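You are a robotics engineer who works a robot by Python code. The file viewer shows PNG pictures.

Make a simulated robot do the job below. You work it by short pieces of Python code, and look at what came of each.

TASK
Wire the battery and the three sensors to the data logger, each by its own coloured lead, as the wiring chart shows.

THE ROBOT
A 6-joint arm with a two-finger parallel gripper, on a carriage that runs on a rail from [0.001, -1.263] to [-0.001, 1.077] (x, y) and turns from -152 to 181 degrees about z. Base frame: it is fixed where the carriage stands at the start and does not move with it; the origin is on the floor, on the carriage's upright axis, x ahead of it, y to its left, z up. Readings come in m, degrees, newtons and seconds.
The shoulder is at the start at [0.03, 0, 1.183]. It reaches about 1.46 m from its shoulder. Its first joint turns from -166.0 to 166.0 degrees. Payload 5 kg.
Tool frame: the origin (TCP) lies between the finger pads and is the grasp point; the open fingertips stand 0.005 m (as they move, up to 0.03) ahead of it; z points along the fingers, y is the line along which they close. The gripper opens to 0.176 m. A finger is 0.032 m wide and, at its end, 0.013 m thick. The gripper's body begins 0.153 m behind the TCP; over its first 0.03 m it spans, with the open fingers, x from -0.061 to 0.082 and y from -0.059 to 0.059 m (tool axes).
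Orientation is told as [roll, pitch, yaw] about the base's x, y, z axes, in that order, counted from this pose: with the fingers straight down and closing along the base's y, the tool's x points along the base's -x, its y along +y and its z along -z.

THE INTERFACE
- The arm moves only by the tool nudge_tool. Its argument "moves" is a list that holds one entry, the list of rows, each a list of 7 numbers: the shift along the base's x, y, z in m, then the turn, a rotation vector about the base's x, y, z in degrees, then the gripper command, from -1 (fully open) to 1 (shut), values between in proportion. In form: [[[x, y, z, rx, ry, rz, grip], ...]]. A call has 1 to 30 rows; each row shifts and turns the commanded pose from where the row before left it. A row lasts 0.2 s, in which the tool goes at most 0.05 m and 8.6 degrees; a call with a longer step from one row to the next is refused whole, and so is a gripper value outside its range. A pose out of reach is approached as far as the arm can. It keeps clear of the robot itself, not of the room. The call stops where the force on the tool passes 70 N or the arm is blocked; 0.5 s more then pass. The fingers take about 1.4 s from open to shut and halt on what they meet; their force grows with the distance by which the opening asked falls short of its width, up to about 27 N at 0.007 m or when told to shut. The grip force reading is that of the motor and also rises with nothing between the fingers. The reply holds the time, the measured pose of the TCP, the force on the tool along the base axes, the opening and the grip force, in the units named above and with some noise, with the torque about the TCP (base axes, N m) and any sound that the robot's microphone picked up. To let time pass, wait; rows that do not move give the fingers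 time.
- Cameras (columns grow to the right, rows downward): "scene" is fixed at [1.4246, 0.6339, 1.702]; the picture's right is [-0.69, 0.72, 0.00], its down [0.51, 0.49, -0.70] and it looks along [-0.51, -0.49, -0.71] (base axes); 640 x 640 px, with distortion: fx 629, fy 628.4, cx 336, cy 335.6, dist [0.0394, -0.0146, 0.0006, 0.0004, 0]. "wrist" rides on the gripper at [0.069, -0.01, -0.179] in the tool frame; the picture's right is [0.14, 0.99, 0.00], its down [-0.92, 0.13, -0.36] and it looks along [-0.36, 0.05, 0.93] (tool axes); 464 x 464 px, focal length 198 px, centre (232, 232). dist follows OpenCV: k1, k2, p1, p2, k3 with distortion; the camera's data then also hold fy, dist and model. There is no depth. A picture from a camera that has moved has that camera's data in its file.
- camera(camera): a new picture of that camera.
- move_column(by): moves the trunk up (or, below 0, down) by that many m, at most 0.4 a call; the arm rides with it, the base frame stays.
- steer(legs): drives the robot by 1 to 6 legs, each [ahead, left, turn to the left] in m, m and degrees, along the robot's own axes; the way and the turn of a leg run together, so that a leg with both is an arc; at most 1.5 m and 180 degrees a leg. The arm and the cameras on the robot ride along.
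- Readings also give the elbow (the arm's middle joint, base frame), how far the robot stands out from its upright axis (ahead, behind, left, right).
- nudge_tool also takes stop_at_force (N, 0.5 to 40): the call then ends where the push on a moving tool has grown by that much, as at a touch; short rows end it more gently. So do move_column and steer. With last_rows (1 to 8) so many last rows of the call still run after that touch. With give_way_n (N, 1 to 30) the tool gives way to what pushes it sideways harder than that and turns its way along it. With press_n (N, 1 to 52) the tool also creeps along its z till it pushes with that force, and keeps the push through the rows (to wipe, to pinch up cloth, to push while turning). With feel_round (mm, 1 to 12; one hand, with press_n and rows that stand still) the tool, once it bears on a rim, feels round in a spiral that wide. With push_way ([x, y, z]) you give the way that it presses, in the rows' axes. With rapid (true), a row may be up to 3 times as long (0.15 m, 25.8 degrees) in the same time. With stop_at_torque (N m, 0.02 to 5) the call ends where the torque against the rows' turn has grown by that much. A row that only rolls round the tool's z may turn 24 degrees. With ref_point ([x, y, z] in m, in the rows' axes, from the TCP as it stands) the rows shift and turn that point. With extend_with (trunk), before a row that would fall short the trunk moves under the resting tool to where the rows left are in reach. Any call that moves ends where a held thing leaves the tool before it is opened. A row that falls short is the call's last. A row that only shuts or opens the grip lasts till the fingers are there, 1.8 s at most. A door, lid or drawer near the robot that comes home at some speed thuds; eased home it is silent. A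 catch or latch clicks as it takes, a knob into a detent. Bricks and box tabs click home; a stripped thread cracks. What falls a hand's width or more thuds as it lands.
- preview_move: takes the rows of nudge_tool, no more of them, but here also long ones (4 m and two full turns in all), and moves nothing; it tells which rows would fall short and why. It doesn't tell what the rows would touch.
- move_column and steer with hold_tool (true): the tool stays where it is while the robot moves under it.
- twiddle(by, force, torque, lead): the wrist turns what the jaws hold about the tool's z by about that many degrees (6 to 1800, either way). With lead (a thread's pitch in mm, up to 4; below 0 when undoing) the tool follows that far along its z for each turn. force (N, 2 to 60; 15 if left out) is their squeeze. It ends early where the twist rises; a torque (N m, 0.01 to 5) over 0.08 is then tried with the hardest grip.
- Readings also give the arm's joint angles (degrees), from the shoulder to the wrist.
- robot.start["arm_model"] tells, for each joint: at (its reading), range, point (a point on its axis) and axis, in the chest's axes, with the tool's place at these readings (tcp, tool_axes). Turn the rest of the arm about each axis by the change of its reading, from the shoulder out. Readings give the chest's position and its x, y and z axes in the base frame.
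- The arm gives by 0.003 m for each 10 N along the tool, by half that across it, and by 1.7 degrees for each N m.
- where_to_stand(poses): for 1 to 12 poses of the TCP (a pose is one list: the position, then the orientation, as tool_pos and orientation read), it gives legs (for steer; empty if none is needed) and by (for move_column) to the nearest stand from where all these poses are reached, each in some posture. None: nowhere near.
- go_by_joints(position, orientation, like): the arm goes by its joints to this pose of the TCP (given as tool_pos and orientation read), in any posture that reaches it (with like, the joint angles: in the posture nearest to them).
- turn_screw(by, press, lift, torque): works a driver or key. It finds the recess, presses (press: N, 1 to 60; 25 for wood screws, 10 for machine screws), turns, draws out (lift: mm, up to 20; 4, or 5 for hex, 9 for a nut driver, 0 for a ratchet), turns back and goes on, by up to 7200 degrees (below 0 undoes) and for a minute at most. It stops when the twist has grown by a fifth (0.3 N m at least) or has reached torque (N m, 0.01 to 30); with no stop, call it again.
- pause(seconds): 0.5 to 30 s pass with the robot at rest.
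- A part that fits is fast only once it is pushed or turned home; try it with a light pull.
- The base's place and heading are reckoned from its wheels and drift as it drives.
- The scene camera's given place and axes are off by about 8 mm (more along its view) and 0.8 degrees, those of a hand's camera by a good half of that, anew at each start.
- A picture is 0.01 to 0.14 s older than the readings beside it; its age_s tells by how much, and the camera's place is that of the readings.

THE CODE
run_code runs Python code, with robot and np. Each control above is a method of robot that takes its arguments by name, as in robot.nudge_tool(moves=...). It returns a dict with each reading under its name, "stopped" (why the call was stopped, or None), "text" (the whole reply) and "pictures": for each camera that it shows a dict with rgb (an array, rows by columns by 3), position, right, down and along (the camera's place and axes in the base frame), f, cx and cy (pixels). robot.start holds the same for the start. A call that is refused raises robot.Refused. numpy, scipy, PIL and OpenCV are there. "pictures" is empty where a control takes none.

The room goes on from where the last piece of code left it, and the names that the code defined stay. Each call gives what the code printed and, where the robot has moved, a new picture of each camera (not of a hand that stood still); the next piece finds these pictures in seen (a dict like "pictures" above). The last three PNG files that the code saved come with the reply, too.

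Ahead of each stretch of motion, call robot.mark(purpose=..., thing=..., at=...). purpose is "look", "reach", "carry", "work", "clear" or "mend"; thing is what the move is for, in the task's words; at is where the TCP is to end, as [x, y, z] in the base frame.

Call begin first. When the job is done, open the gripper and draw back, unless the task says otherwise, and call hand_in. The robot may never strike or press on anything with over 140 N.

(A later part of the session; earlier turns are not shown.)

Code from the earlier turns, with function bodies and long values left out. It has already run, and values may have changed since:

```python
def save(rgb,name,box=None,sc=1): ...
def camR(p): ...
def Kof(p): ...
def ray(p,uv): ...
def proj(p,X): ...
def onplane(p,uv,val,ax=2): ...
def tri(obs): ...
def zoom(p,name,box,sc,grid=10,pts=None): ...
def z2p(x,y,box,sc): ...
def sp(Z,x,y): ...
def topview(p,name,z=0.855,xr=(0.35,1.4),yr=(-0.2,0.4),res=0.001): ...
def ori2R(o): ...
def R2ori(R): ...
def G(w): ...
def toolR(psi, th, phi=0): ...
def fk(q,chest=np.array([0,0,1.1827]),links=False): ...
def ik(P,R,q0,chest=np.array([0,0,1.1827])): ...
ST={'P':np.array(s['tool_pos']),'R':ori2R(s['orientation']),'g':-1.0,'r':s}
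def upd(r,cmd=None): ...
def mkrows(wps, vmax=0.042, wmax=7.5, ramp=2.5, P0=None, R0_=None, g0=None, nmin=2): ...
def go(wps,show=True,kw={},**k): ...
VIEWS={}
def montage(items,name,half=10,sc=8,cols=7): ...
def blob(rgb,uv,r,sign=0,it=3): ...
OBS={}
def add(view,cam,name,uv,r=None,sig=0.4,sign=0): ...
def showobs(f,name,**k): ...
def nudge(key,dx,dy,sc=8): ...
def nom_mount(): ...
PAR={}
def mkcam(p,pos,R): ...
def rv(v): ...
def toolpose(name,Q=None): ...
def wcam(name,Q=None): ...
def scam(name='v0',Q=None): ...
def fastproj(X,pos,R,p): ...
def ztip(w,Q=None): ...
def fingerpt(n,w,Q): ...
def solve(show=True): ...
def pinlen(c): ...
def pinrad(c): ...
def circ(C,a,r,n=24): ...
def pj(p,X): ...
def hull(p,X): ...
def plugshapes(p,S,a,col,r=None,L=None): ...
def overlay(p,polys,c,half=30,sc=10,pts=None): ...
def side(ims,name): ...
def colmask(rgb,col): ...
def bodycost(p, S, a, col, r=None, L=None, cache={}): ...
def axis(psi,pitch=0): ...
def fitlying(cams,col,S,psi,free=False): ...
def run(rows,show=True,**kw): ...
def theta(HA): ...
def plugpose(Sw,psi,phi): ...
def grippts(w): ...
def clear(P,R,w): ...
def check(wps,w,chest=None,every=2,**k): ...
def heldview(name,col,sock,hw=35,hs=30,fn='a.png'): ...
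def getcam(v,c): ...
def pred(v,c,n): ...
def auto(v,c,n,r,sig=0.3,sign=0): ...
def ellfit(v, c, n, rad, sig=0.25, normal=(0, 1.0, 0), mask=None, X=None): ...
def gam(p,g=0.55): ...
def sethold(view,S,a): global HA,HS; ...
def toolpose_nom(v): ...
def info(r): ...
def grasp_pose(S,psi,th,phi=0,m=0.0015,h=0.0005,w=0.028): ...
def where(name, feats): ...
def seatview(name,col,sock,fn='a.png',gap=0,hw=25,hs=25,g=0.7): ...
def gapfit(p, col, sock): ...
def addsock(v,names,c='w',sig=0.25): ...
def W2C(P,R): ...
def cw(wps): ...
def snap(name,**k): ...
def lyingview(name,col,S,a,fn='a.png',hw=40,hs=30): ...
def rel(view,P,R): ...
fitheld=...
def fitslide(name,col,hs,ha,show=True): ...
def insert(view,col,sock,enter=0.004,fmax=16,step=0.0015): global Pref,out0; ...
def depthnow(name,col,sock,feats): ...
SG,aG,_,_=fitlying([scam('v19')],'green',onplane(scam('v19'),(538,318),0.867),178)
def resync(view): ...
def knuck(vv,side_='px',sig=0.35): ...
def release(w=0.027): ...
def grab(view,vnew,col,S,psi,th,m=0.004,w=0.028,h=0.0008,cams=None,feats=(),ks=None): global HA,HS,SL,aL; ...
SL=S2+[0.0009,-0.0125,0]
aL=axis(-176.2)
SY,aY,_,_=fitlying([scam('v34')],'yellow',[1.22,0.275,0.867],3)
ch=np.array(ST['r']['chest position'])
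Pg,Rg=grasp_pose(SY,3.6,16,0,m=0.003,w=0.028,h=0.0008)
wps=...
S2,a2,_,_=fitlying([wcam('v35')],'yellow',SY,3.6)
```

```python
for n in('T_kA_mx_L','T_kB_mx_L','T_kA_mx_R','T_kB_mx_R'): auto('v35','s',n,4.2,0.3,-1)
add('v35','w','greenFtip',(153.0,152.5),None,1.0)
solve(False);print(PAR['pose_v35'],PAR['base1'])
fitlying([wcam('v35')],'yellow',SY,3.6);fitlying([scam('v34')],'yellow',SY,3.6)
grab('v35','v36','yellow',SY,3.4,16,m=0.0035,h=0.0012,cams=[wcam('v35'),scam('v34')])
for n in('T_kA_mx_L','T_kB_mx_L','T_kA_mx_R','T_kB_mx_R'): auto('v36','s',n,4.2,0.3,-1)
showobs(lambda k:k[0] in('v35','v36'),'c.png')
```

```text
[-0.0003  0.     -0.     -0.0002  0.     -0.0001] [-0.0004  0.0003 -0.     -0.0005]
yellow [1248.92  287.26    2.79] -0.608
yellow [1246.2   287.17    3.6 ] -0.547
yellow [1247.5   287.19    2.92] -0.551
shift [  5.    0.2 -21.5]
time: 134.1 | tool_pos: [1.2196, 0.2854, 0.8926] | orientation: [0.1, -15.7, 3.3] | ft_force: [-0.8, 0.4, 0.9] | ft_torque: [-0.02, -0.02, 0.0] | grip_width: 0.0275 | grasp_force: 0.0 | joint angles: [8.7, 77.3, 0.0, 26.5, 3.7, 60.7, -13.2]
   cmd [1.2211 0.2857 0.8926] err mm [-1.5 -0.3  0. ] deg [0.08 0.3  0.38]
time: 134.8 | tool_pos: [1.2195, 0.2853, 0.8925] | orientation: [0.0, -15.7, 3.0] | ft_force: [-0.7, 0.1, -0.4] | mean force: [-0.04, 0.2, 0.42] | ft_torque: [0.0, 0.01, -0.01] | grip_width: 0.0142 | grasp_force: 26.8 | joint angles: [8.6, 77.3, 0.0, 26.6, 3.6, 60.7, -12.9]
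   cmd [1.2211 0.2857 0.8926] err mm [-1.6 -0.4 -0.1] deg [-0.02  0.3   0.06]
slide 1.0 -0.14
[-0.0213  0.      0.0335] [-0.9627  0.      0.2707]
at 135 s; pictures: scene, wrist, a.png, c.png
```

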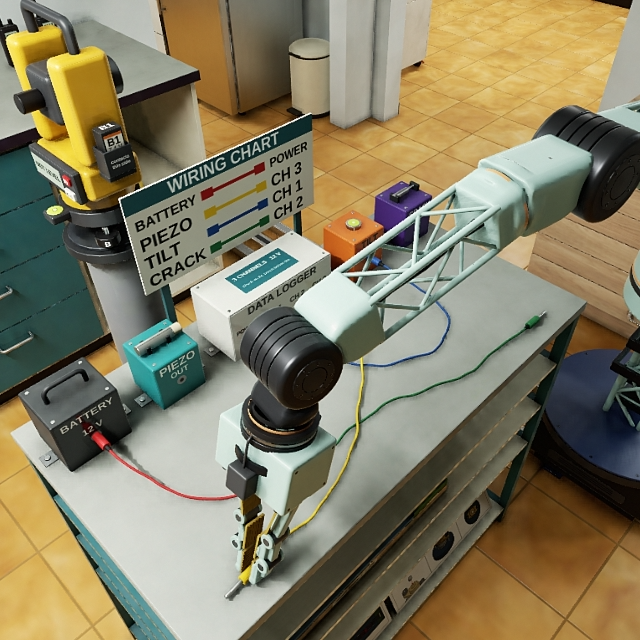

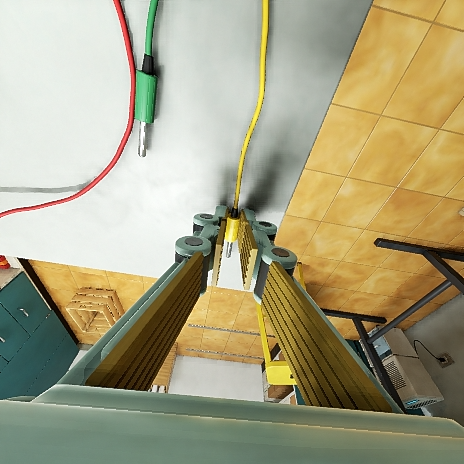

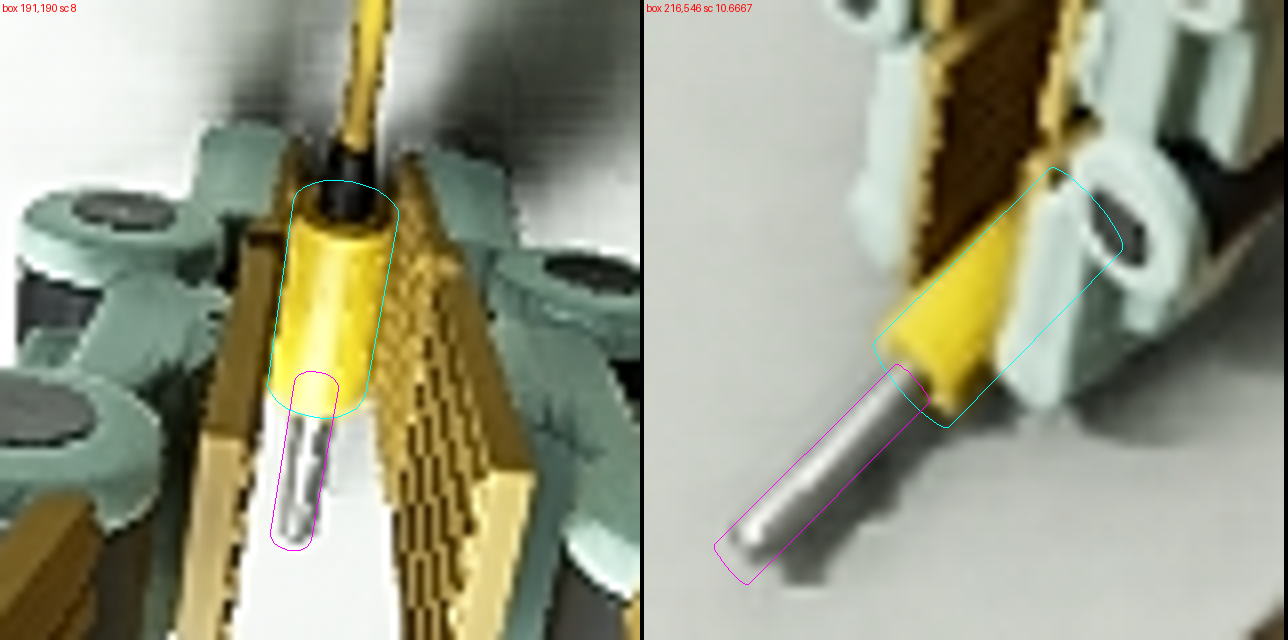

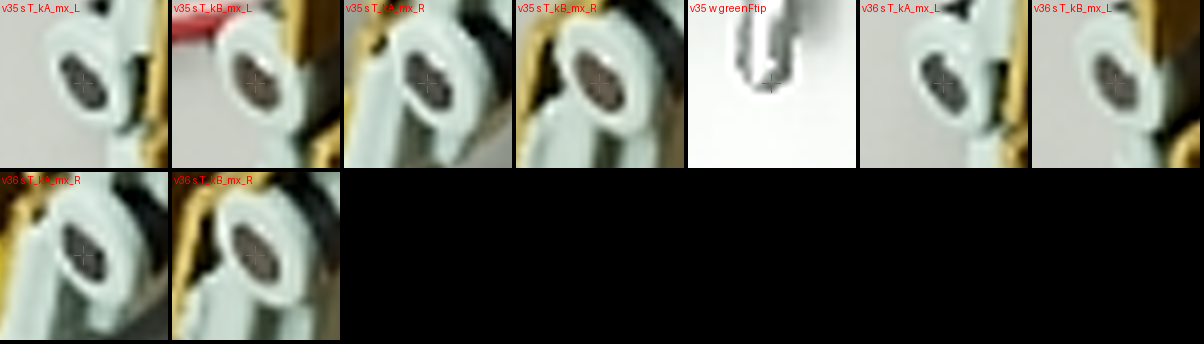

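```python
solve(False);print(PAR['pose_v36'])
SL[2]=PAR['bench'][3]+0.007;HS,HA=fitheld('v36','yellow',SL,aL);print(HS,HA)
K=PAR['XPIEZO']
wps=cw([(*plugpose([1.236,0.283,0.897],1,0),1),(*plugpose([1.175,0.19,0.985],-35,6),1),(*plugpose([1.115,0.06,0.95],-80,10),1),(*plugpose([1.105,0.016,0.912],-90,10),1),(*plugpose(K+[0,0.038,0],-90,10),1)])
rows=check(wps,0.014,vmax=0.026,every=3,ramp=4)
robot.mark(purpose='carry',thing='yellow lead, plug for the piezo sensor',at=plugpose(K,-90,10)[0].tolist())
r=go(wps,vmax=0.026,ramp=4);v=snap('v37')
addsock('v37',['PIEZO'],sig=0.2)
heldview('v37','yellow','PIEZO',hw=35);topview(scam('v37'),'b.png',z=0.865,res=0.0008)
side([overlay(gam(VIEWS[n]['w'],0.7),[],(232,238),32,9) for n in('v36','v37')],'c.png')
```

```text
[-0.0001 -0.     -0.      0.0001 -0.     -0.0001]
[-0.0204  0.      0.0332] [-0.9627  0.      0.2707]
0 [1.221 0.286 0.893] [  8.5  77.6  25.7   3.6  61.  -12.8] 0.0 piezo 261 bench 2
3 [1.209 0.283 0.921] [  8.6  73.6  31.7   3.1  59.2 -11. ] 0.0 piezo 269 bench 31
6 [1.179 0.253 0.979] [ 9.8 65.9 42.8  1.1 54.9  6.5] 0.0 batt 250 bench 87
9 [1.149 0.202 1.011] [12.  61.6 48.8 -1.2 52.8 25.5] 0.0 piezo 205 bench 119
12 [1.124 0.148 1.001] [13.6 60.4 53.1 -7.1 49.6 48.6] 0.0 piezo 156 bench 108
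15 [1.107 0.091 0.978] [ 15.4  62.2  52.2 -12.5  50.5  71.2] 0.0 piezo 102 bench 85
18 [1.101 0.043 0.937] [ 17.1  66.5  47.2 -15.2  53.2  82. ] 0.0 piezo 58 bench 44
20 [1.101 0.03  0.931] [ 17.8  67.3  46.  -14.9  53.3  81.1] 0.0 piezo 44 bench 38
time: 139.3 | tool_pos: [1.0983, 0.0273, 0.9306] | orientation: [10.5, -15.5, -92.9] | ft_force: [0.3, -0.5, -1.0] | ft_torque: [-0.03, -0.03, -0.03] | grip_width: 0.0142 | grasp_force: 26.7 | joint angles: [18.0, 67.0, 0.0, 47.0, -15.0, 52.5, 81.3]
   cmd [1.1008 0.0299 0.9314] err mm [-2.5 -2.6 -0.8] deg [-0.04 -0.11 -0.1 ]
PIEZO (array([-0.69, -0.05]), np.float64(-230.7)); 
tip-socket mm [-2.1  5.2 -0.8] axis [-0.0014 -1.      0.0001]
at 139 s; pictures: scene, wrist, a.png, b.png, c.png
```

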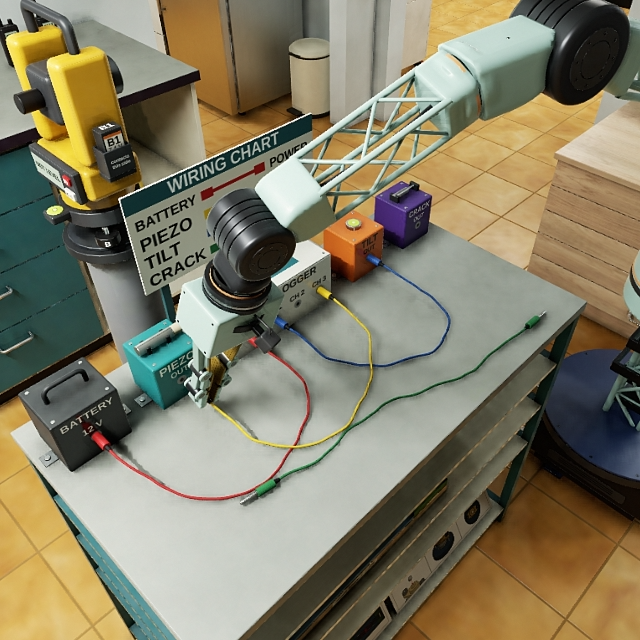

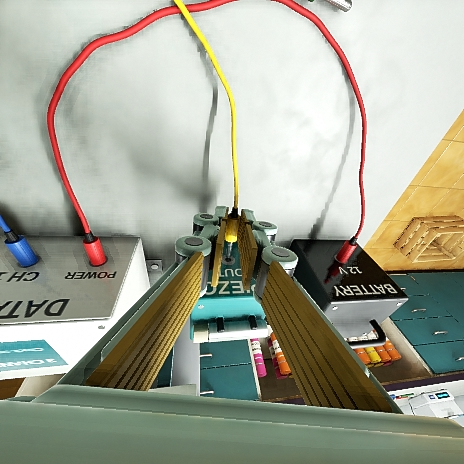

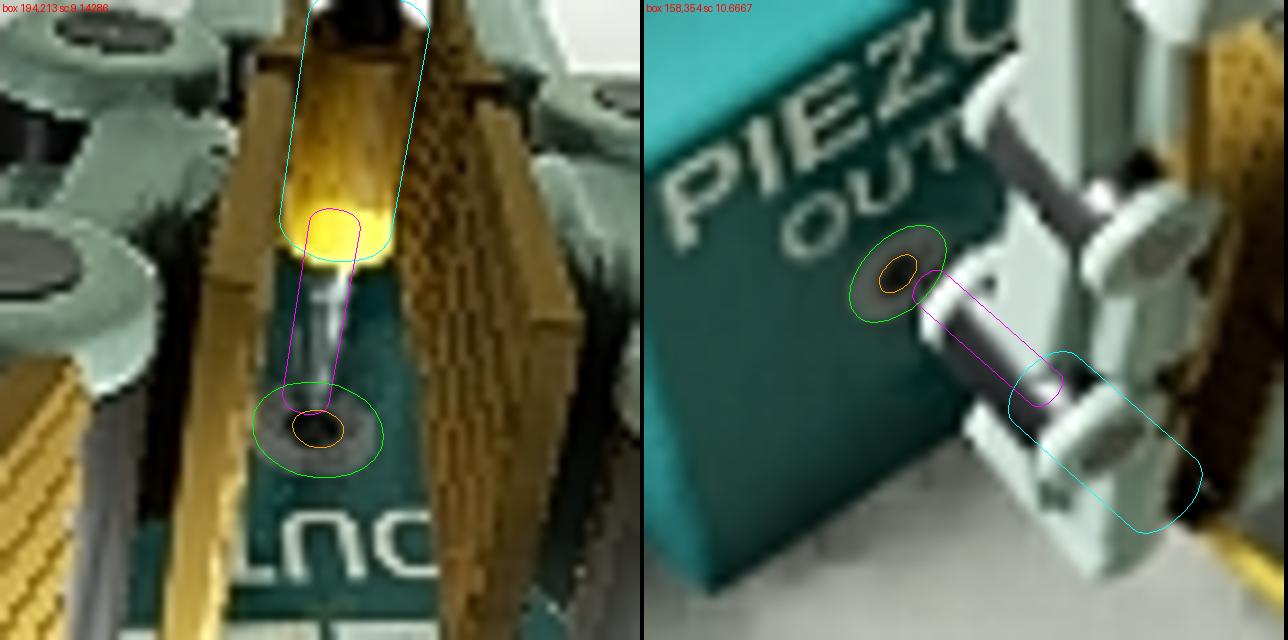

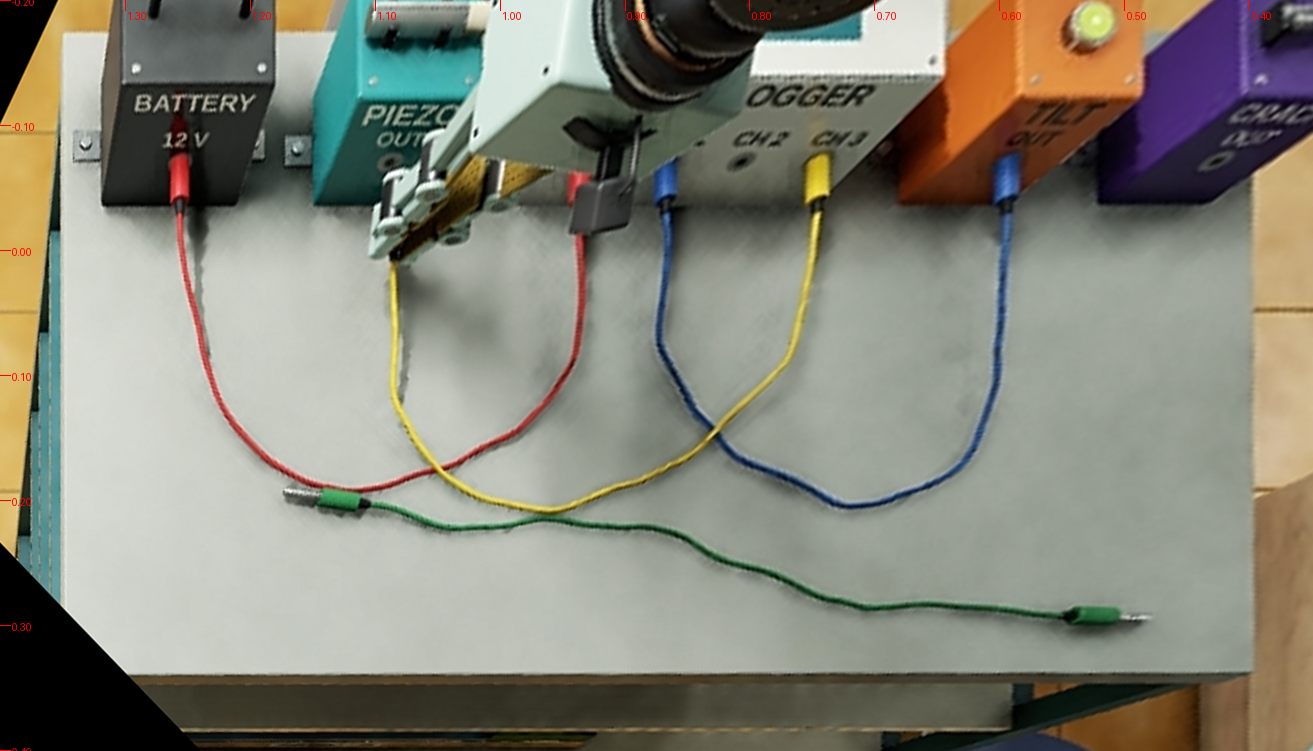

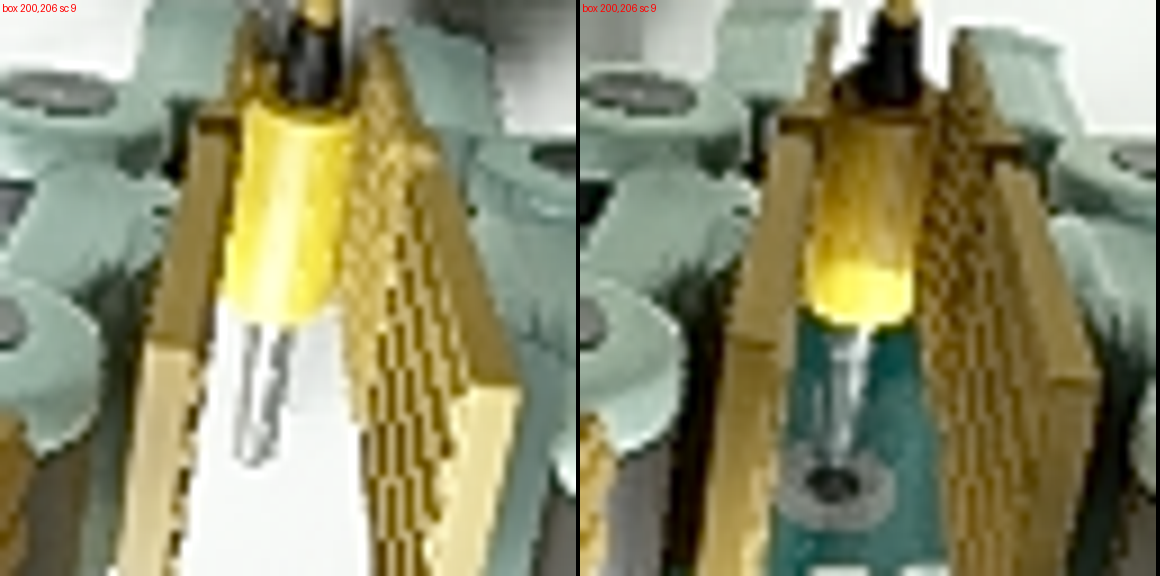

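```python
for n,r_ in(('pie1',4.5),('log2',5)): auto('v37','w',n,r_,0.6)
solve(False);print(PAR['pose_v37']);HS=HS+0.0008*HA
P_,R_=toolpose('v37');e=P_+R_@(HS+0.03*HA)-PAR['XPIEZO'];print(e*1000)
robot.mark(purpose='work',thing='yellow plug into the piezo sensor',at=(ST['P']+[0.001,-0.035,0]).tolist())
d=np.array([-e[0],-0.0015,-e[2]])
r=run([list(np.r_[d/2,0,0,0,1])]*2);v=snap('v38');addsock('v38',['PIEZO'],sig=0.2)
for n,r_ in(('pie1',4.5),('log2',5)): auto('v38','w',n,r_,0.6)
solve(False);heldview('v38','yellow','PIEZO',hw=30);showobs(lambda k:k[0] in('v37','v38'),'c.png')
```

```text
[ 0.0005  0.0001  0.0001 -0.0001 -0.0003  0.0001]
[-1.4952  4.4047 -0.8164]
time: 140.0 | tool_pos: [1.1003, 0.0266, 0.9309] | orientation: [10.6, -15.5, -92.8] | ft_force: [-0.2, -0.1, -0.4] | ft_torque: [-0.01, 0.01, 0.0] | grip_width: 0.0142 | grasp_force: 26.1 | joint angles: [18.0, 67.2, 0.0, 46.3, -15.0, 52.9, 81.1]
   cmd [1.1023 0.0284 0.9322] err mm [-2.  -1.8 -1.3] deg [-0.05 -0.21  0.03]
PIEZO (array([-0.23, -0.67]), np.float64(-141.2)); 
tip-socket mm [0.6 3.4 0.3] axis [ 0.0001 -1.      0.0008]
at 140 s; pictures: scene, wrist, a.png, c.png
```

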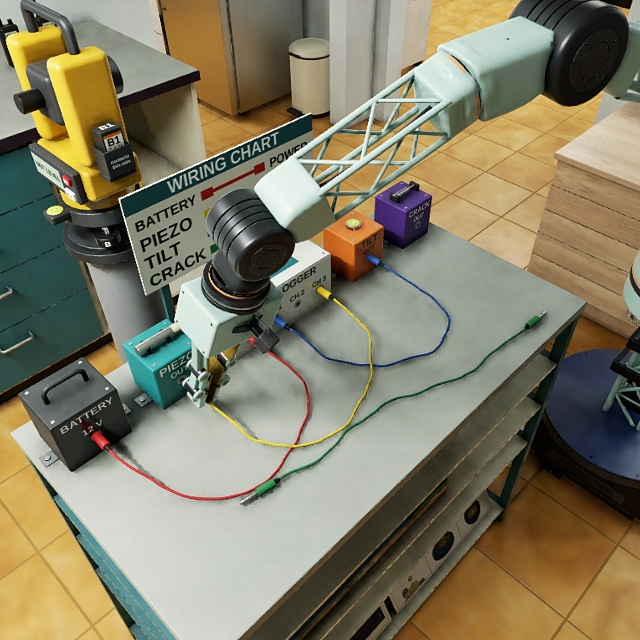

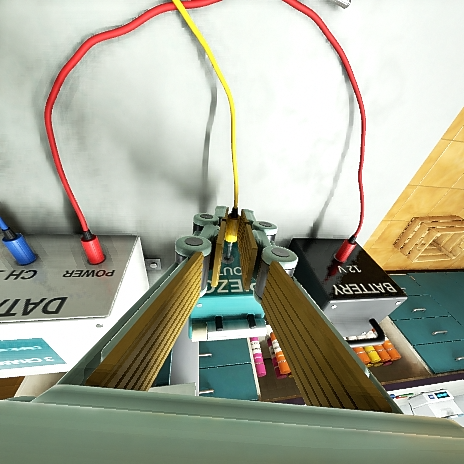

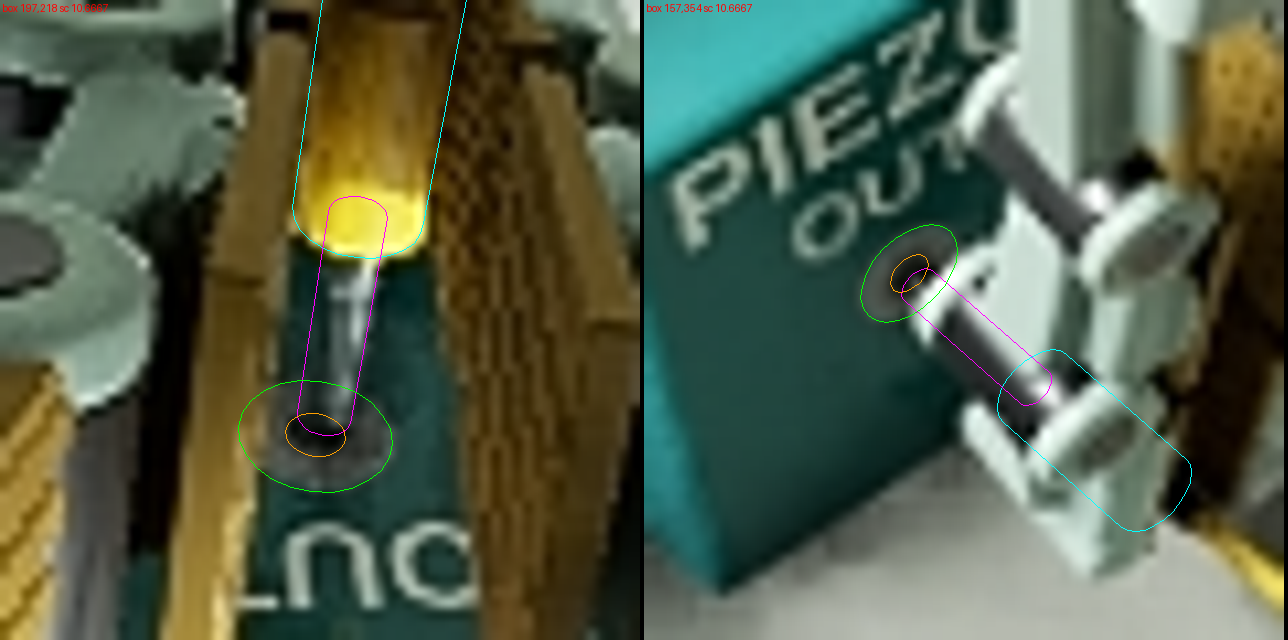

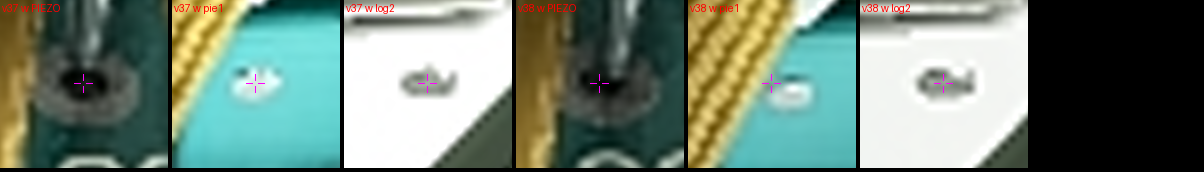

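```python
nudge(('v38','w','pie1'),19,11);solve(False)
ok=insert('v38','yellow','PIEZO',step=0.002,fmax=18)
v=snap('v39');heldview('v39','yellow','PIEZO',hw=30);topview(scam('v39'),'b.png',z=0.865,res=0.0008)
side([overlay(gam(VIEWS[n]['w'],0.6),[],(232,232),32,9) for n in('v38','v39')],'c.png')
SG,aG,_,_=fitlying([scam('v39')],'green',SG,178.5)
```

```text
offset mm [0.5 3.4 0.2] turn [0.04 0.   0.07]
entered 1.7 [-1.0, 2.2, -1.2] []
depth 31.7 [1.8, 6.7, -2.4] [0.26, 0.0, 0.04] ['heard: snap', "stopped in row 19: the force on the tool changed by as much as was asked; the commanded pose now lies on the row's line, as far along as the tool got"]
tip-socket mm [  0.5 -31.8  -1.6] axis [ 0.0073 -0.9999 -0.0121]
green [512.17 293.72 178.62] -0.607
at 146 s; pictures: scene, wrist, a.png, b.png, c.png
```

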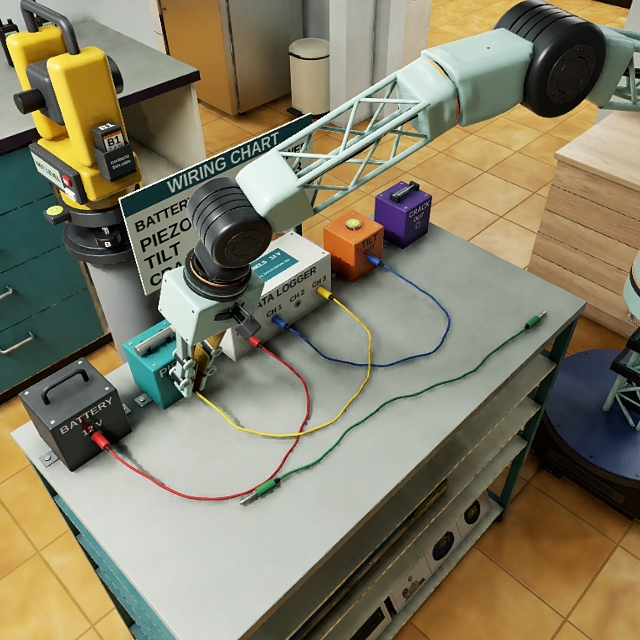

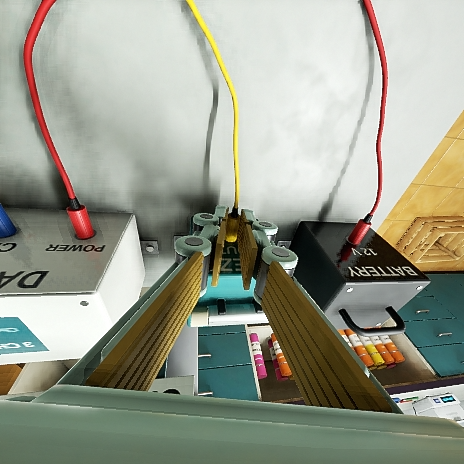

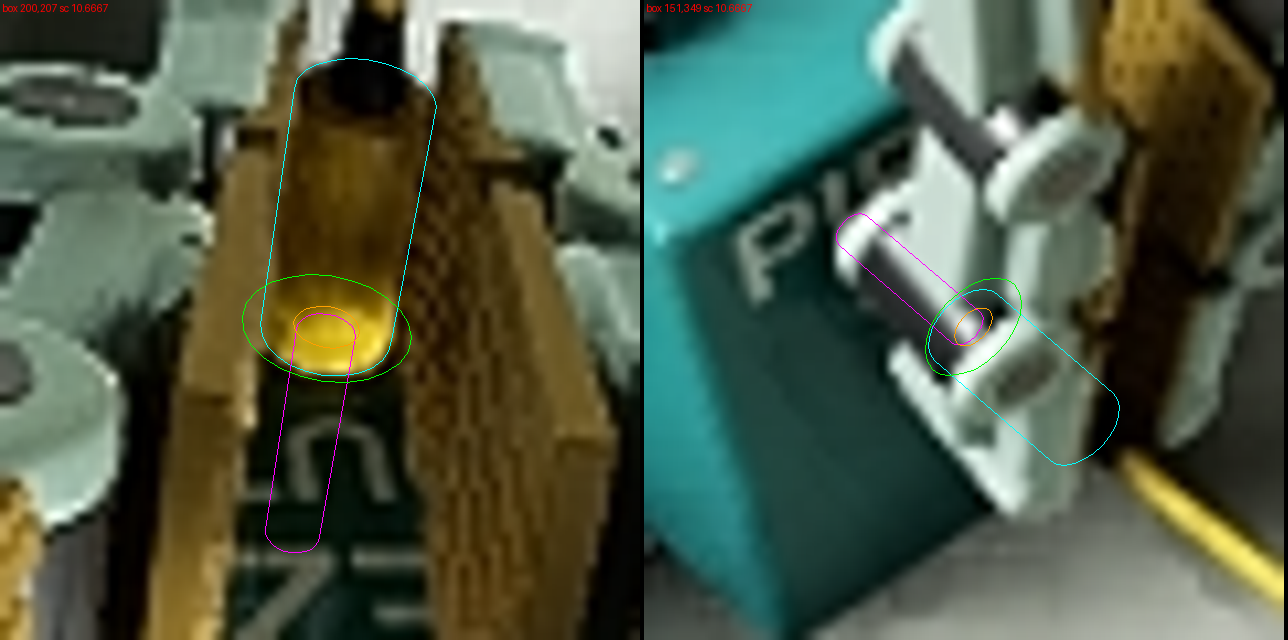

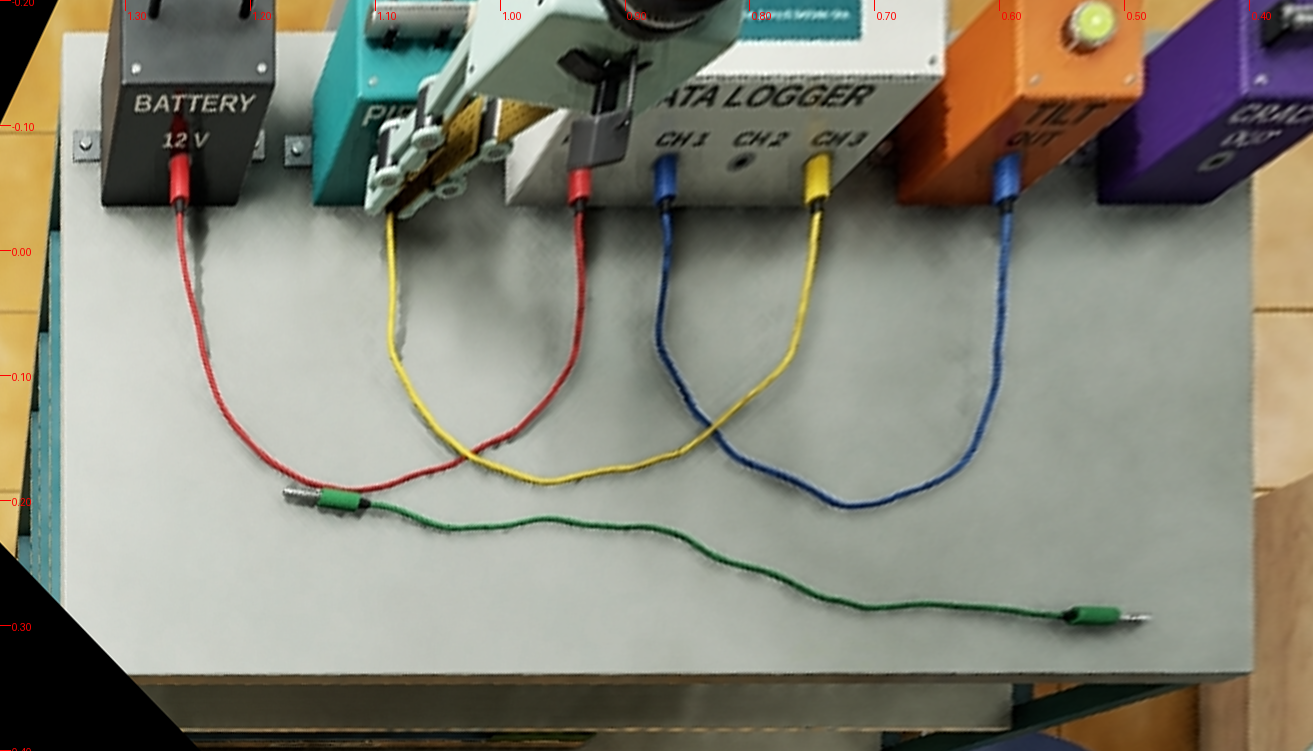

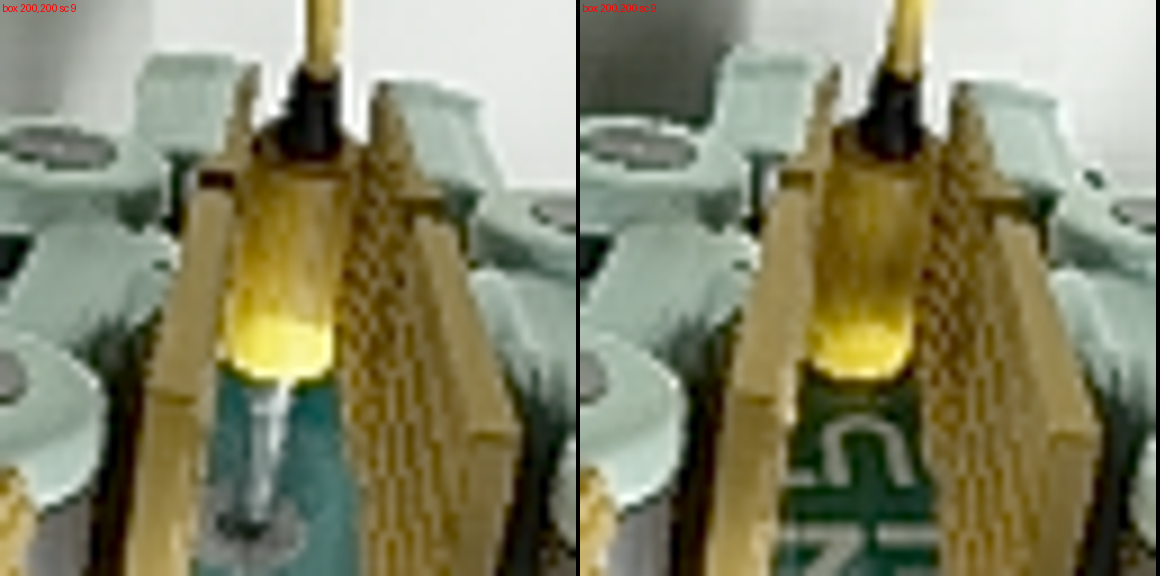

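```python
r=release()
robot.mark(purpose='clear',thing='yellow plug in the piezo sensor',at=(ST['P']-0.03*ST['R'][:,2]).tolist())
r=run([[0,-0.0005,0,0,0,0,G(0.027)]],show=False)
Pg,Rg=grasp_pose(SG,-181.4,5,0,m=0.004,w=0.028,h=0.001)
wps=[(ST['P']-0.03*ST['R'][:,2]+[0,0.002,0],ST['R'],G(0.027))]+cw([([0.95,0.11,0.995],toolR(-112,10,4),G(0.028)),([0.60,0.275,0.96],toolR(-172,5,0),G(0.028)),(Pg+[0.002,0,0.022],Rg,G(0.028))])
check(wps,0.028,every=3,ramp=3)
robot.mark(purpose='reach',thing='green lead, plug for the crack sensor',at=Pg.tolist())
r=go(wps,ramp=3);v=snap('v40')
S2,a2,_,_=fitlying([wcam('v40')],'green',SG,178.6);lyingview('v40','green',S2,a2,hw=50)
def seats(name,L,fn):
    p=scam(name);a=np.array([0,-1.,0])
    side([overlay(gam(p,0.7),[plugshapes(p,PAR['X'+k],a,c)[0]],pj(p,PAR['X'+k]-0.014*a)[0],17,9) for c,k in L],fn)
seats('v40',[('red','BATT'),('yellow','PIEZO'),('red','POWER'),('yellow','CH3')],'b.png')
```

```text
pull [2.57, -4.6, -2.66] depth 31.2 []
0 [ 1.102 -0.005  0.932] [ 19.5  69.1  41.6 -13.9  55.4  78.3] 0.0 piezo 9 bench 37
3 [1.076 0.027 0.975] [ 18.4  64.2  47.2 -13.9  57.7  84.5] 0.0 piezo 39 bench 81
6 [0.978 0.093 0.994] [ 16.8  54.6  66.3 -13.4  55.   99.3] 0.0 logger 101 bench 101
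9 [0.874 0.152 0.993] [ 15.7  46.8  84.  -12.2  49.4 117.9] 0.0 logger 151 bench 102
12 [0.768 0.206 0.986] [ 15.   40.2 100.2 -10.4  42.3 136.2] 0.0 logger 197 bench 95
15 [0.659 0.253 0.971] [ 15.   35.  115.4  -7.   33.9 152.5] 0.0 tilt 243 bench 82
18 [0.559 0.287 0.933] [ 15.7  33.5 129.   -4.   22.3 166.1] 0.0 crack 279 bench 44
20 [0.537 0.293 0.912] [ 16.   34.6 132.1  -4.   18.1 169.3] 0.0 tilt 283 bench 23
time: 153.9 | tool_pos: [0.5344, 0.2939, 0.9101] | orientation: [0.0, -5.0, 178.8] | ft_force: [0.9, -0.4, -0.2] | ft_torque: [-0.1, 0.02, -0.04] | grip_width: 0.0271 | grasp_force: 0.0 | joint angles: [15.8, 34.8, 0.0, 132.6, -4.3, 17.5, 169.6]
   cmd [0.5368 0.2927 0.9123] err mm [-2.4  1.2 -2.2] deg [0.   0.   0.17]
green [513.61 293.44 178.39] -0.634
at 154 s; pictures: scene, wrist, a.png, b.png
```

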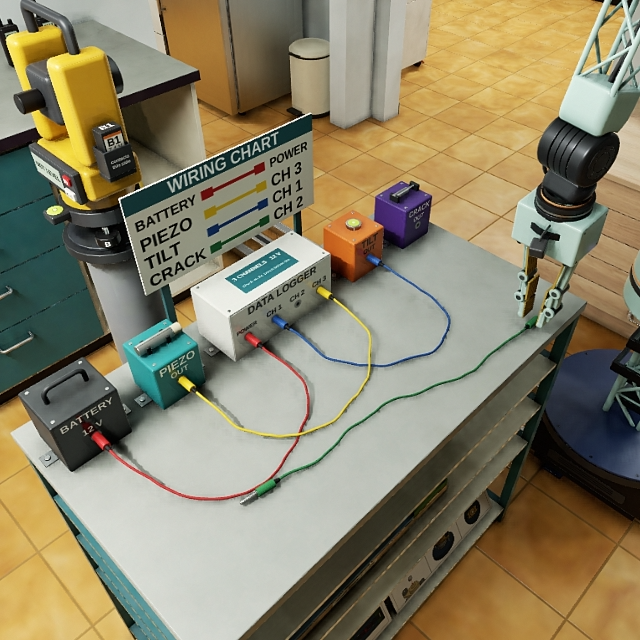

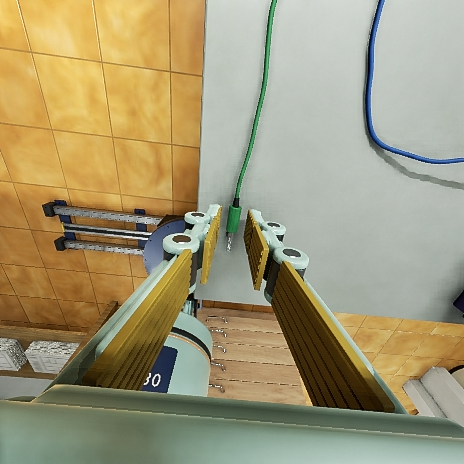

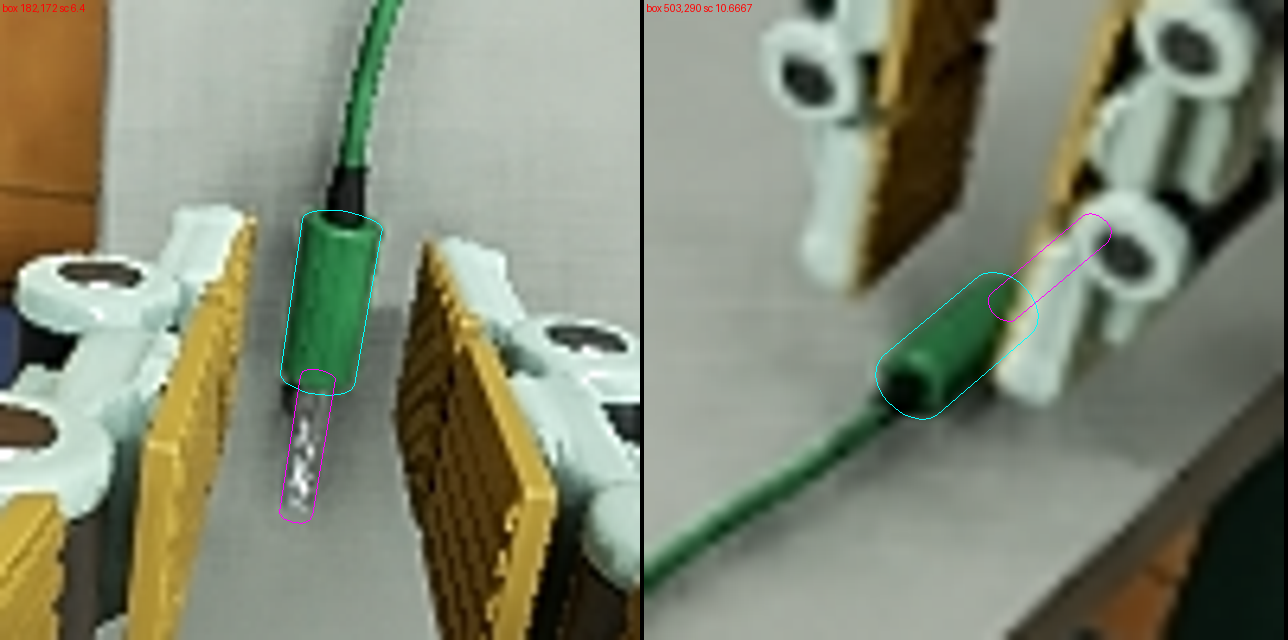

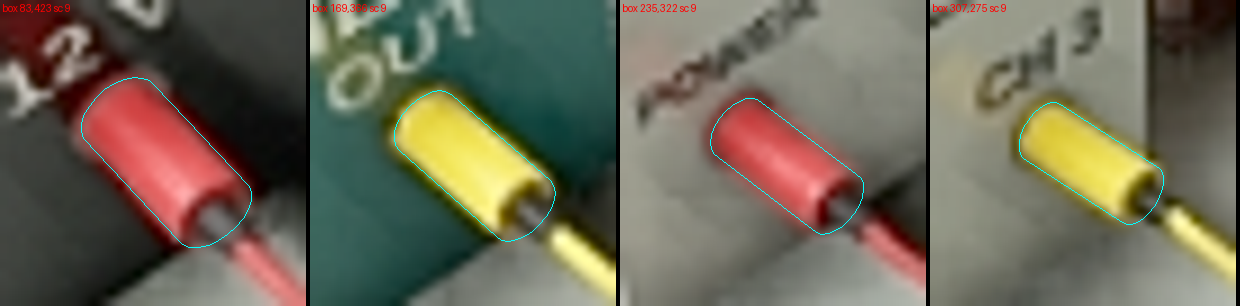

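```python
knuck('v40');solve(False);print(PAR['pose_v40'])
grab('v40','v41','green',S2,178.6,5,h=0.0012,ks='px')
```

```text
[-0.0002  0.0002  0.0002  0.     -0.0001  0.0001]
green [513.32 293.59 178.4 ] -0.634
shift [ -0.9  -0.2 -21.8]
time: 155.9 | tool_pos: [0.5356, 0.2926, 0.8905] | orientation: [0.0, -5.0, 178.8] | ft_force: [0.4, -0.2, 0.2] | ft_torque: [0.01, 0.0, -0.02] | grip_width: 0.0271 | grasp_force: 0.0 | joint angles: [15.9, 36.8, 0.0, 132.6, -4.7, 15.5, 170.0] | stopped in row 7: the force on the tool changed by as much as was asked; the commanded pose now lies on the row's line, as far along as the tool got
   cmd [0.5359 0.2925 0.8905] err mm [-0.3  0.1  0. ] deg [-0.    0.    0.37]
time: 156.7 | tool_pos: [0.5356, 0.2926, 0.8904] | orientation: [0.0, -5.0, 178.8] | ft_force: [-0.2, -0.1, 1.0] | mean force: [0.01, 0.13, -0.03] | ft_torque: [-0.01, -0.01, 0.02] | grip_width: 0.014 | grasp_force: 26.8 | joint angles: [15.9, 36.8, 0.0, 132.6, -4.7, 15.5, 170.0]
   cmd [0.5359 0.2925 0.8905] err mm [-0.3  0.1 -0.1] deg [-0.    0.    0.37]
[-0.0002  0.0002  0.0001 -0.     -0.0001  0.    ]
slide -0.0 -0.69
[-0.0202  0.      0.0254] [-0.9962  0.      0.0874]
at 157 s; pictures: scene, wrist, a.png
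```

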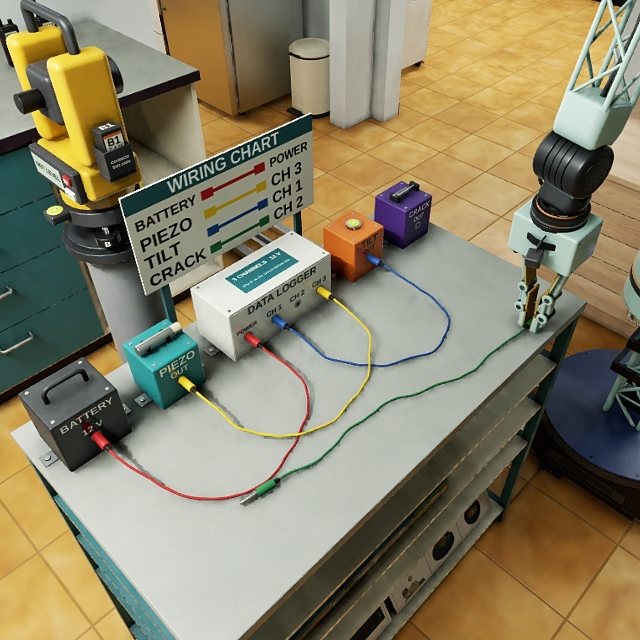

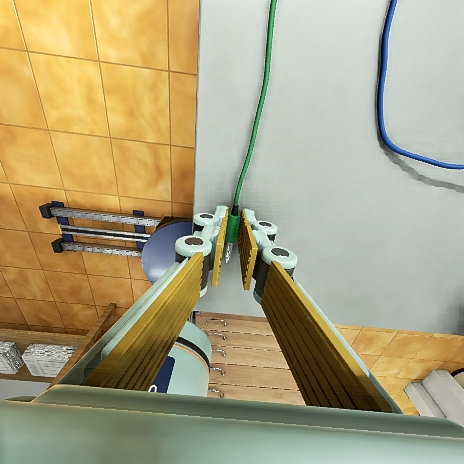

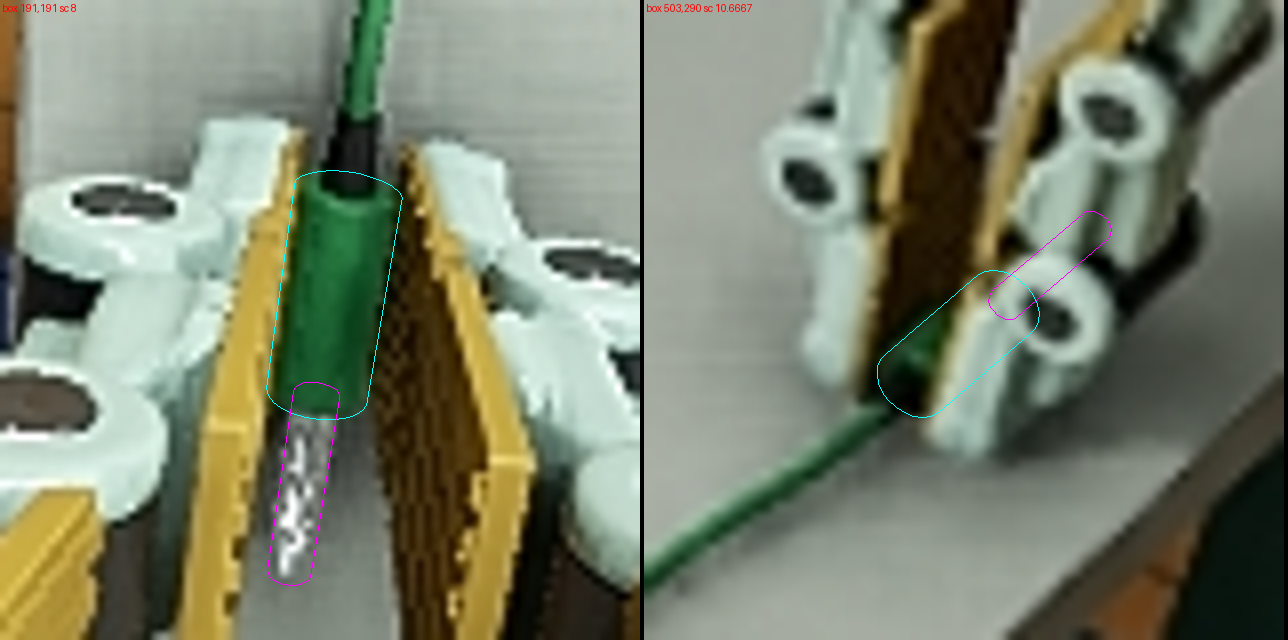

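```python
K=PAR['XCRACK']
wps=cw([(*plugpose([0.507,0.29,0.90],-179,0),1),(*plugpose([0.465,0.215,0.985],-150,0),1),(*plugpose([0.465,0.08,0.97],-110,0),1),(*plugpose([0.474,0.018,0.914],-92,0),1),(*plugpose(K+[0,0.038,0],-90,0),1)])
rows=check(wps,0.014,vmax=0.026,every=3,ramp=4)
```

```text
0 [0.536 0.293 0.89 ] [ 16.   36.8 132.5  -4.6  15.7 170. ] 0.0 tilt 275 bench 2
3 [0.53  0.29  0.923] [ 16.3  33.4 132.7  -4.6  18.7 167.2] 0.0 tilt 288 bench 35
6 [0.502 0.261 0.986] [ 19.4  26.3 133.9  -7.5  24.  149.9] 0.0 crack 258 bench 97
9 [0.481 0.202 1.008] [ 25.4  24.  133.8 -10.8  24.8 125.9] 0.0 crack 205 bench 120
12 [0.474 0.128 0.999] [ 32.5  25.7 131.9 -13.1  22.7  98.6] 0.0 crack 138 bench 111
15 [0.474 0.066 0.964] [ 38.   30.2 129.6 -14.2  18.3  75.1] 0.0 crack 80 bench 75
18 [0.475 0.026 0.93 ] [ 41.2  34.2 127.5 -14.4  15.5  63. ] 0.0 crack 45 bench 42
19 [0.475 0.022 0.929] [ 41.5  34.5 127.2 -14.2  15.4  62.1] 0.0 crack 41 bench 40
at 157 s; pictures: none, as the robot has not moved
```

```python
robot.mark(purpose='carry',thing='green lead, plug for the crack sensor',at=plugpose(K,-90,0)[0].tolist())
r=go(wps,vmax=0.026,ramp=4);v=snap('v42')
addsock('v42',['CRACK'],sig=0.2)
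for n,r_ in(('tilt1',5),('tilt2',5)): auto('v42','w',n,r_,0.6)
solve(False);print(PAR['pose_v42'])
heldview('v42','green','CRACK',hw=35);topview(scam('v42'),'b.png',z=0.865,res=0.0008);showobs(lambda k:k[0] in('v42',),'c.png')
```

```text
time: 161.0 | tool_pos: [0.4754, 0.022, 0.9278] | orientation: [0.2, -4.9, -90.0] | ft_force: [0.3, 0.6, -1.3] | ft_torque: [-0.03, 0.04, -0.01] | grip_width: 0.014 | grasp_force: 26.5 | joint angles: [41.7, 34.5, 0.0, 127.4, -13.7, 15.1, 61.5]
   cmd [0.4754 0.0222 0.9286] err mm [-0.  -0.2 -0.8] deg [ 0.11 -0.2  -0.01]
CRACK (array([ 0.07, -0.57]), np.float64(-246.0)); 
[-0.0001 -0.0005  0.     -0.      0.0002 -0.0002]
tip-socket mm [ 0.4  6.6 -0.5] axis [-0.001  -1.     -0.0018]
at 161 s; pictures: scene, wrist, a.png, b.png, c.png
```

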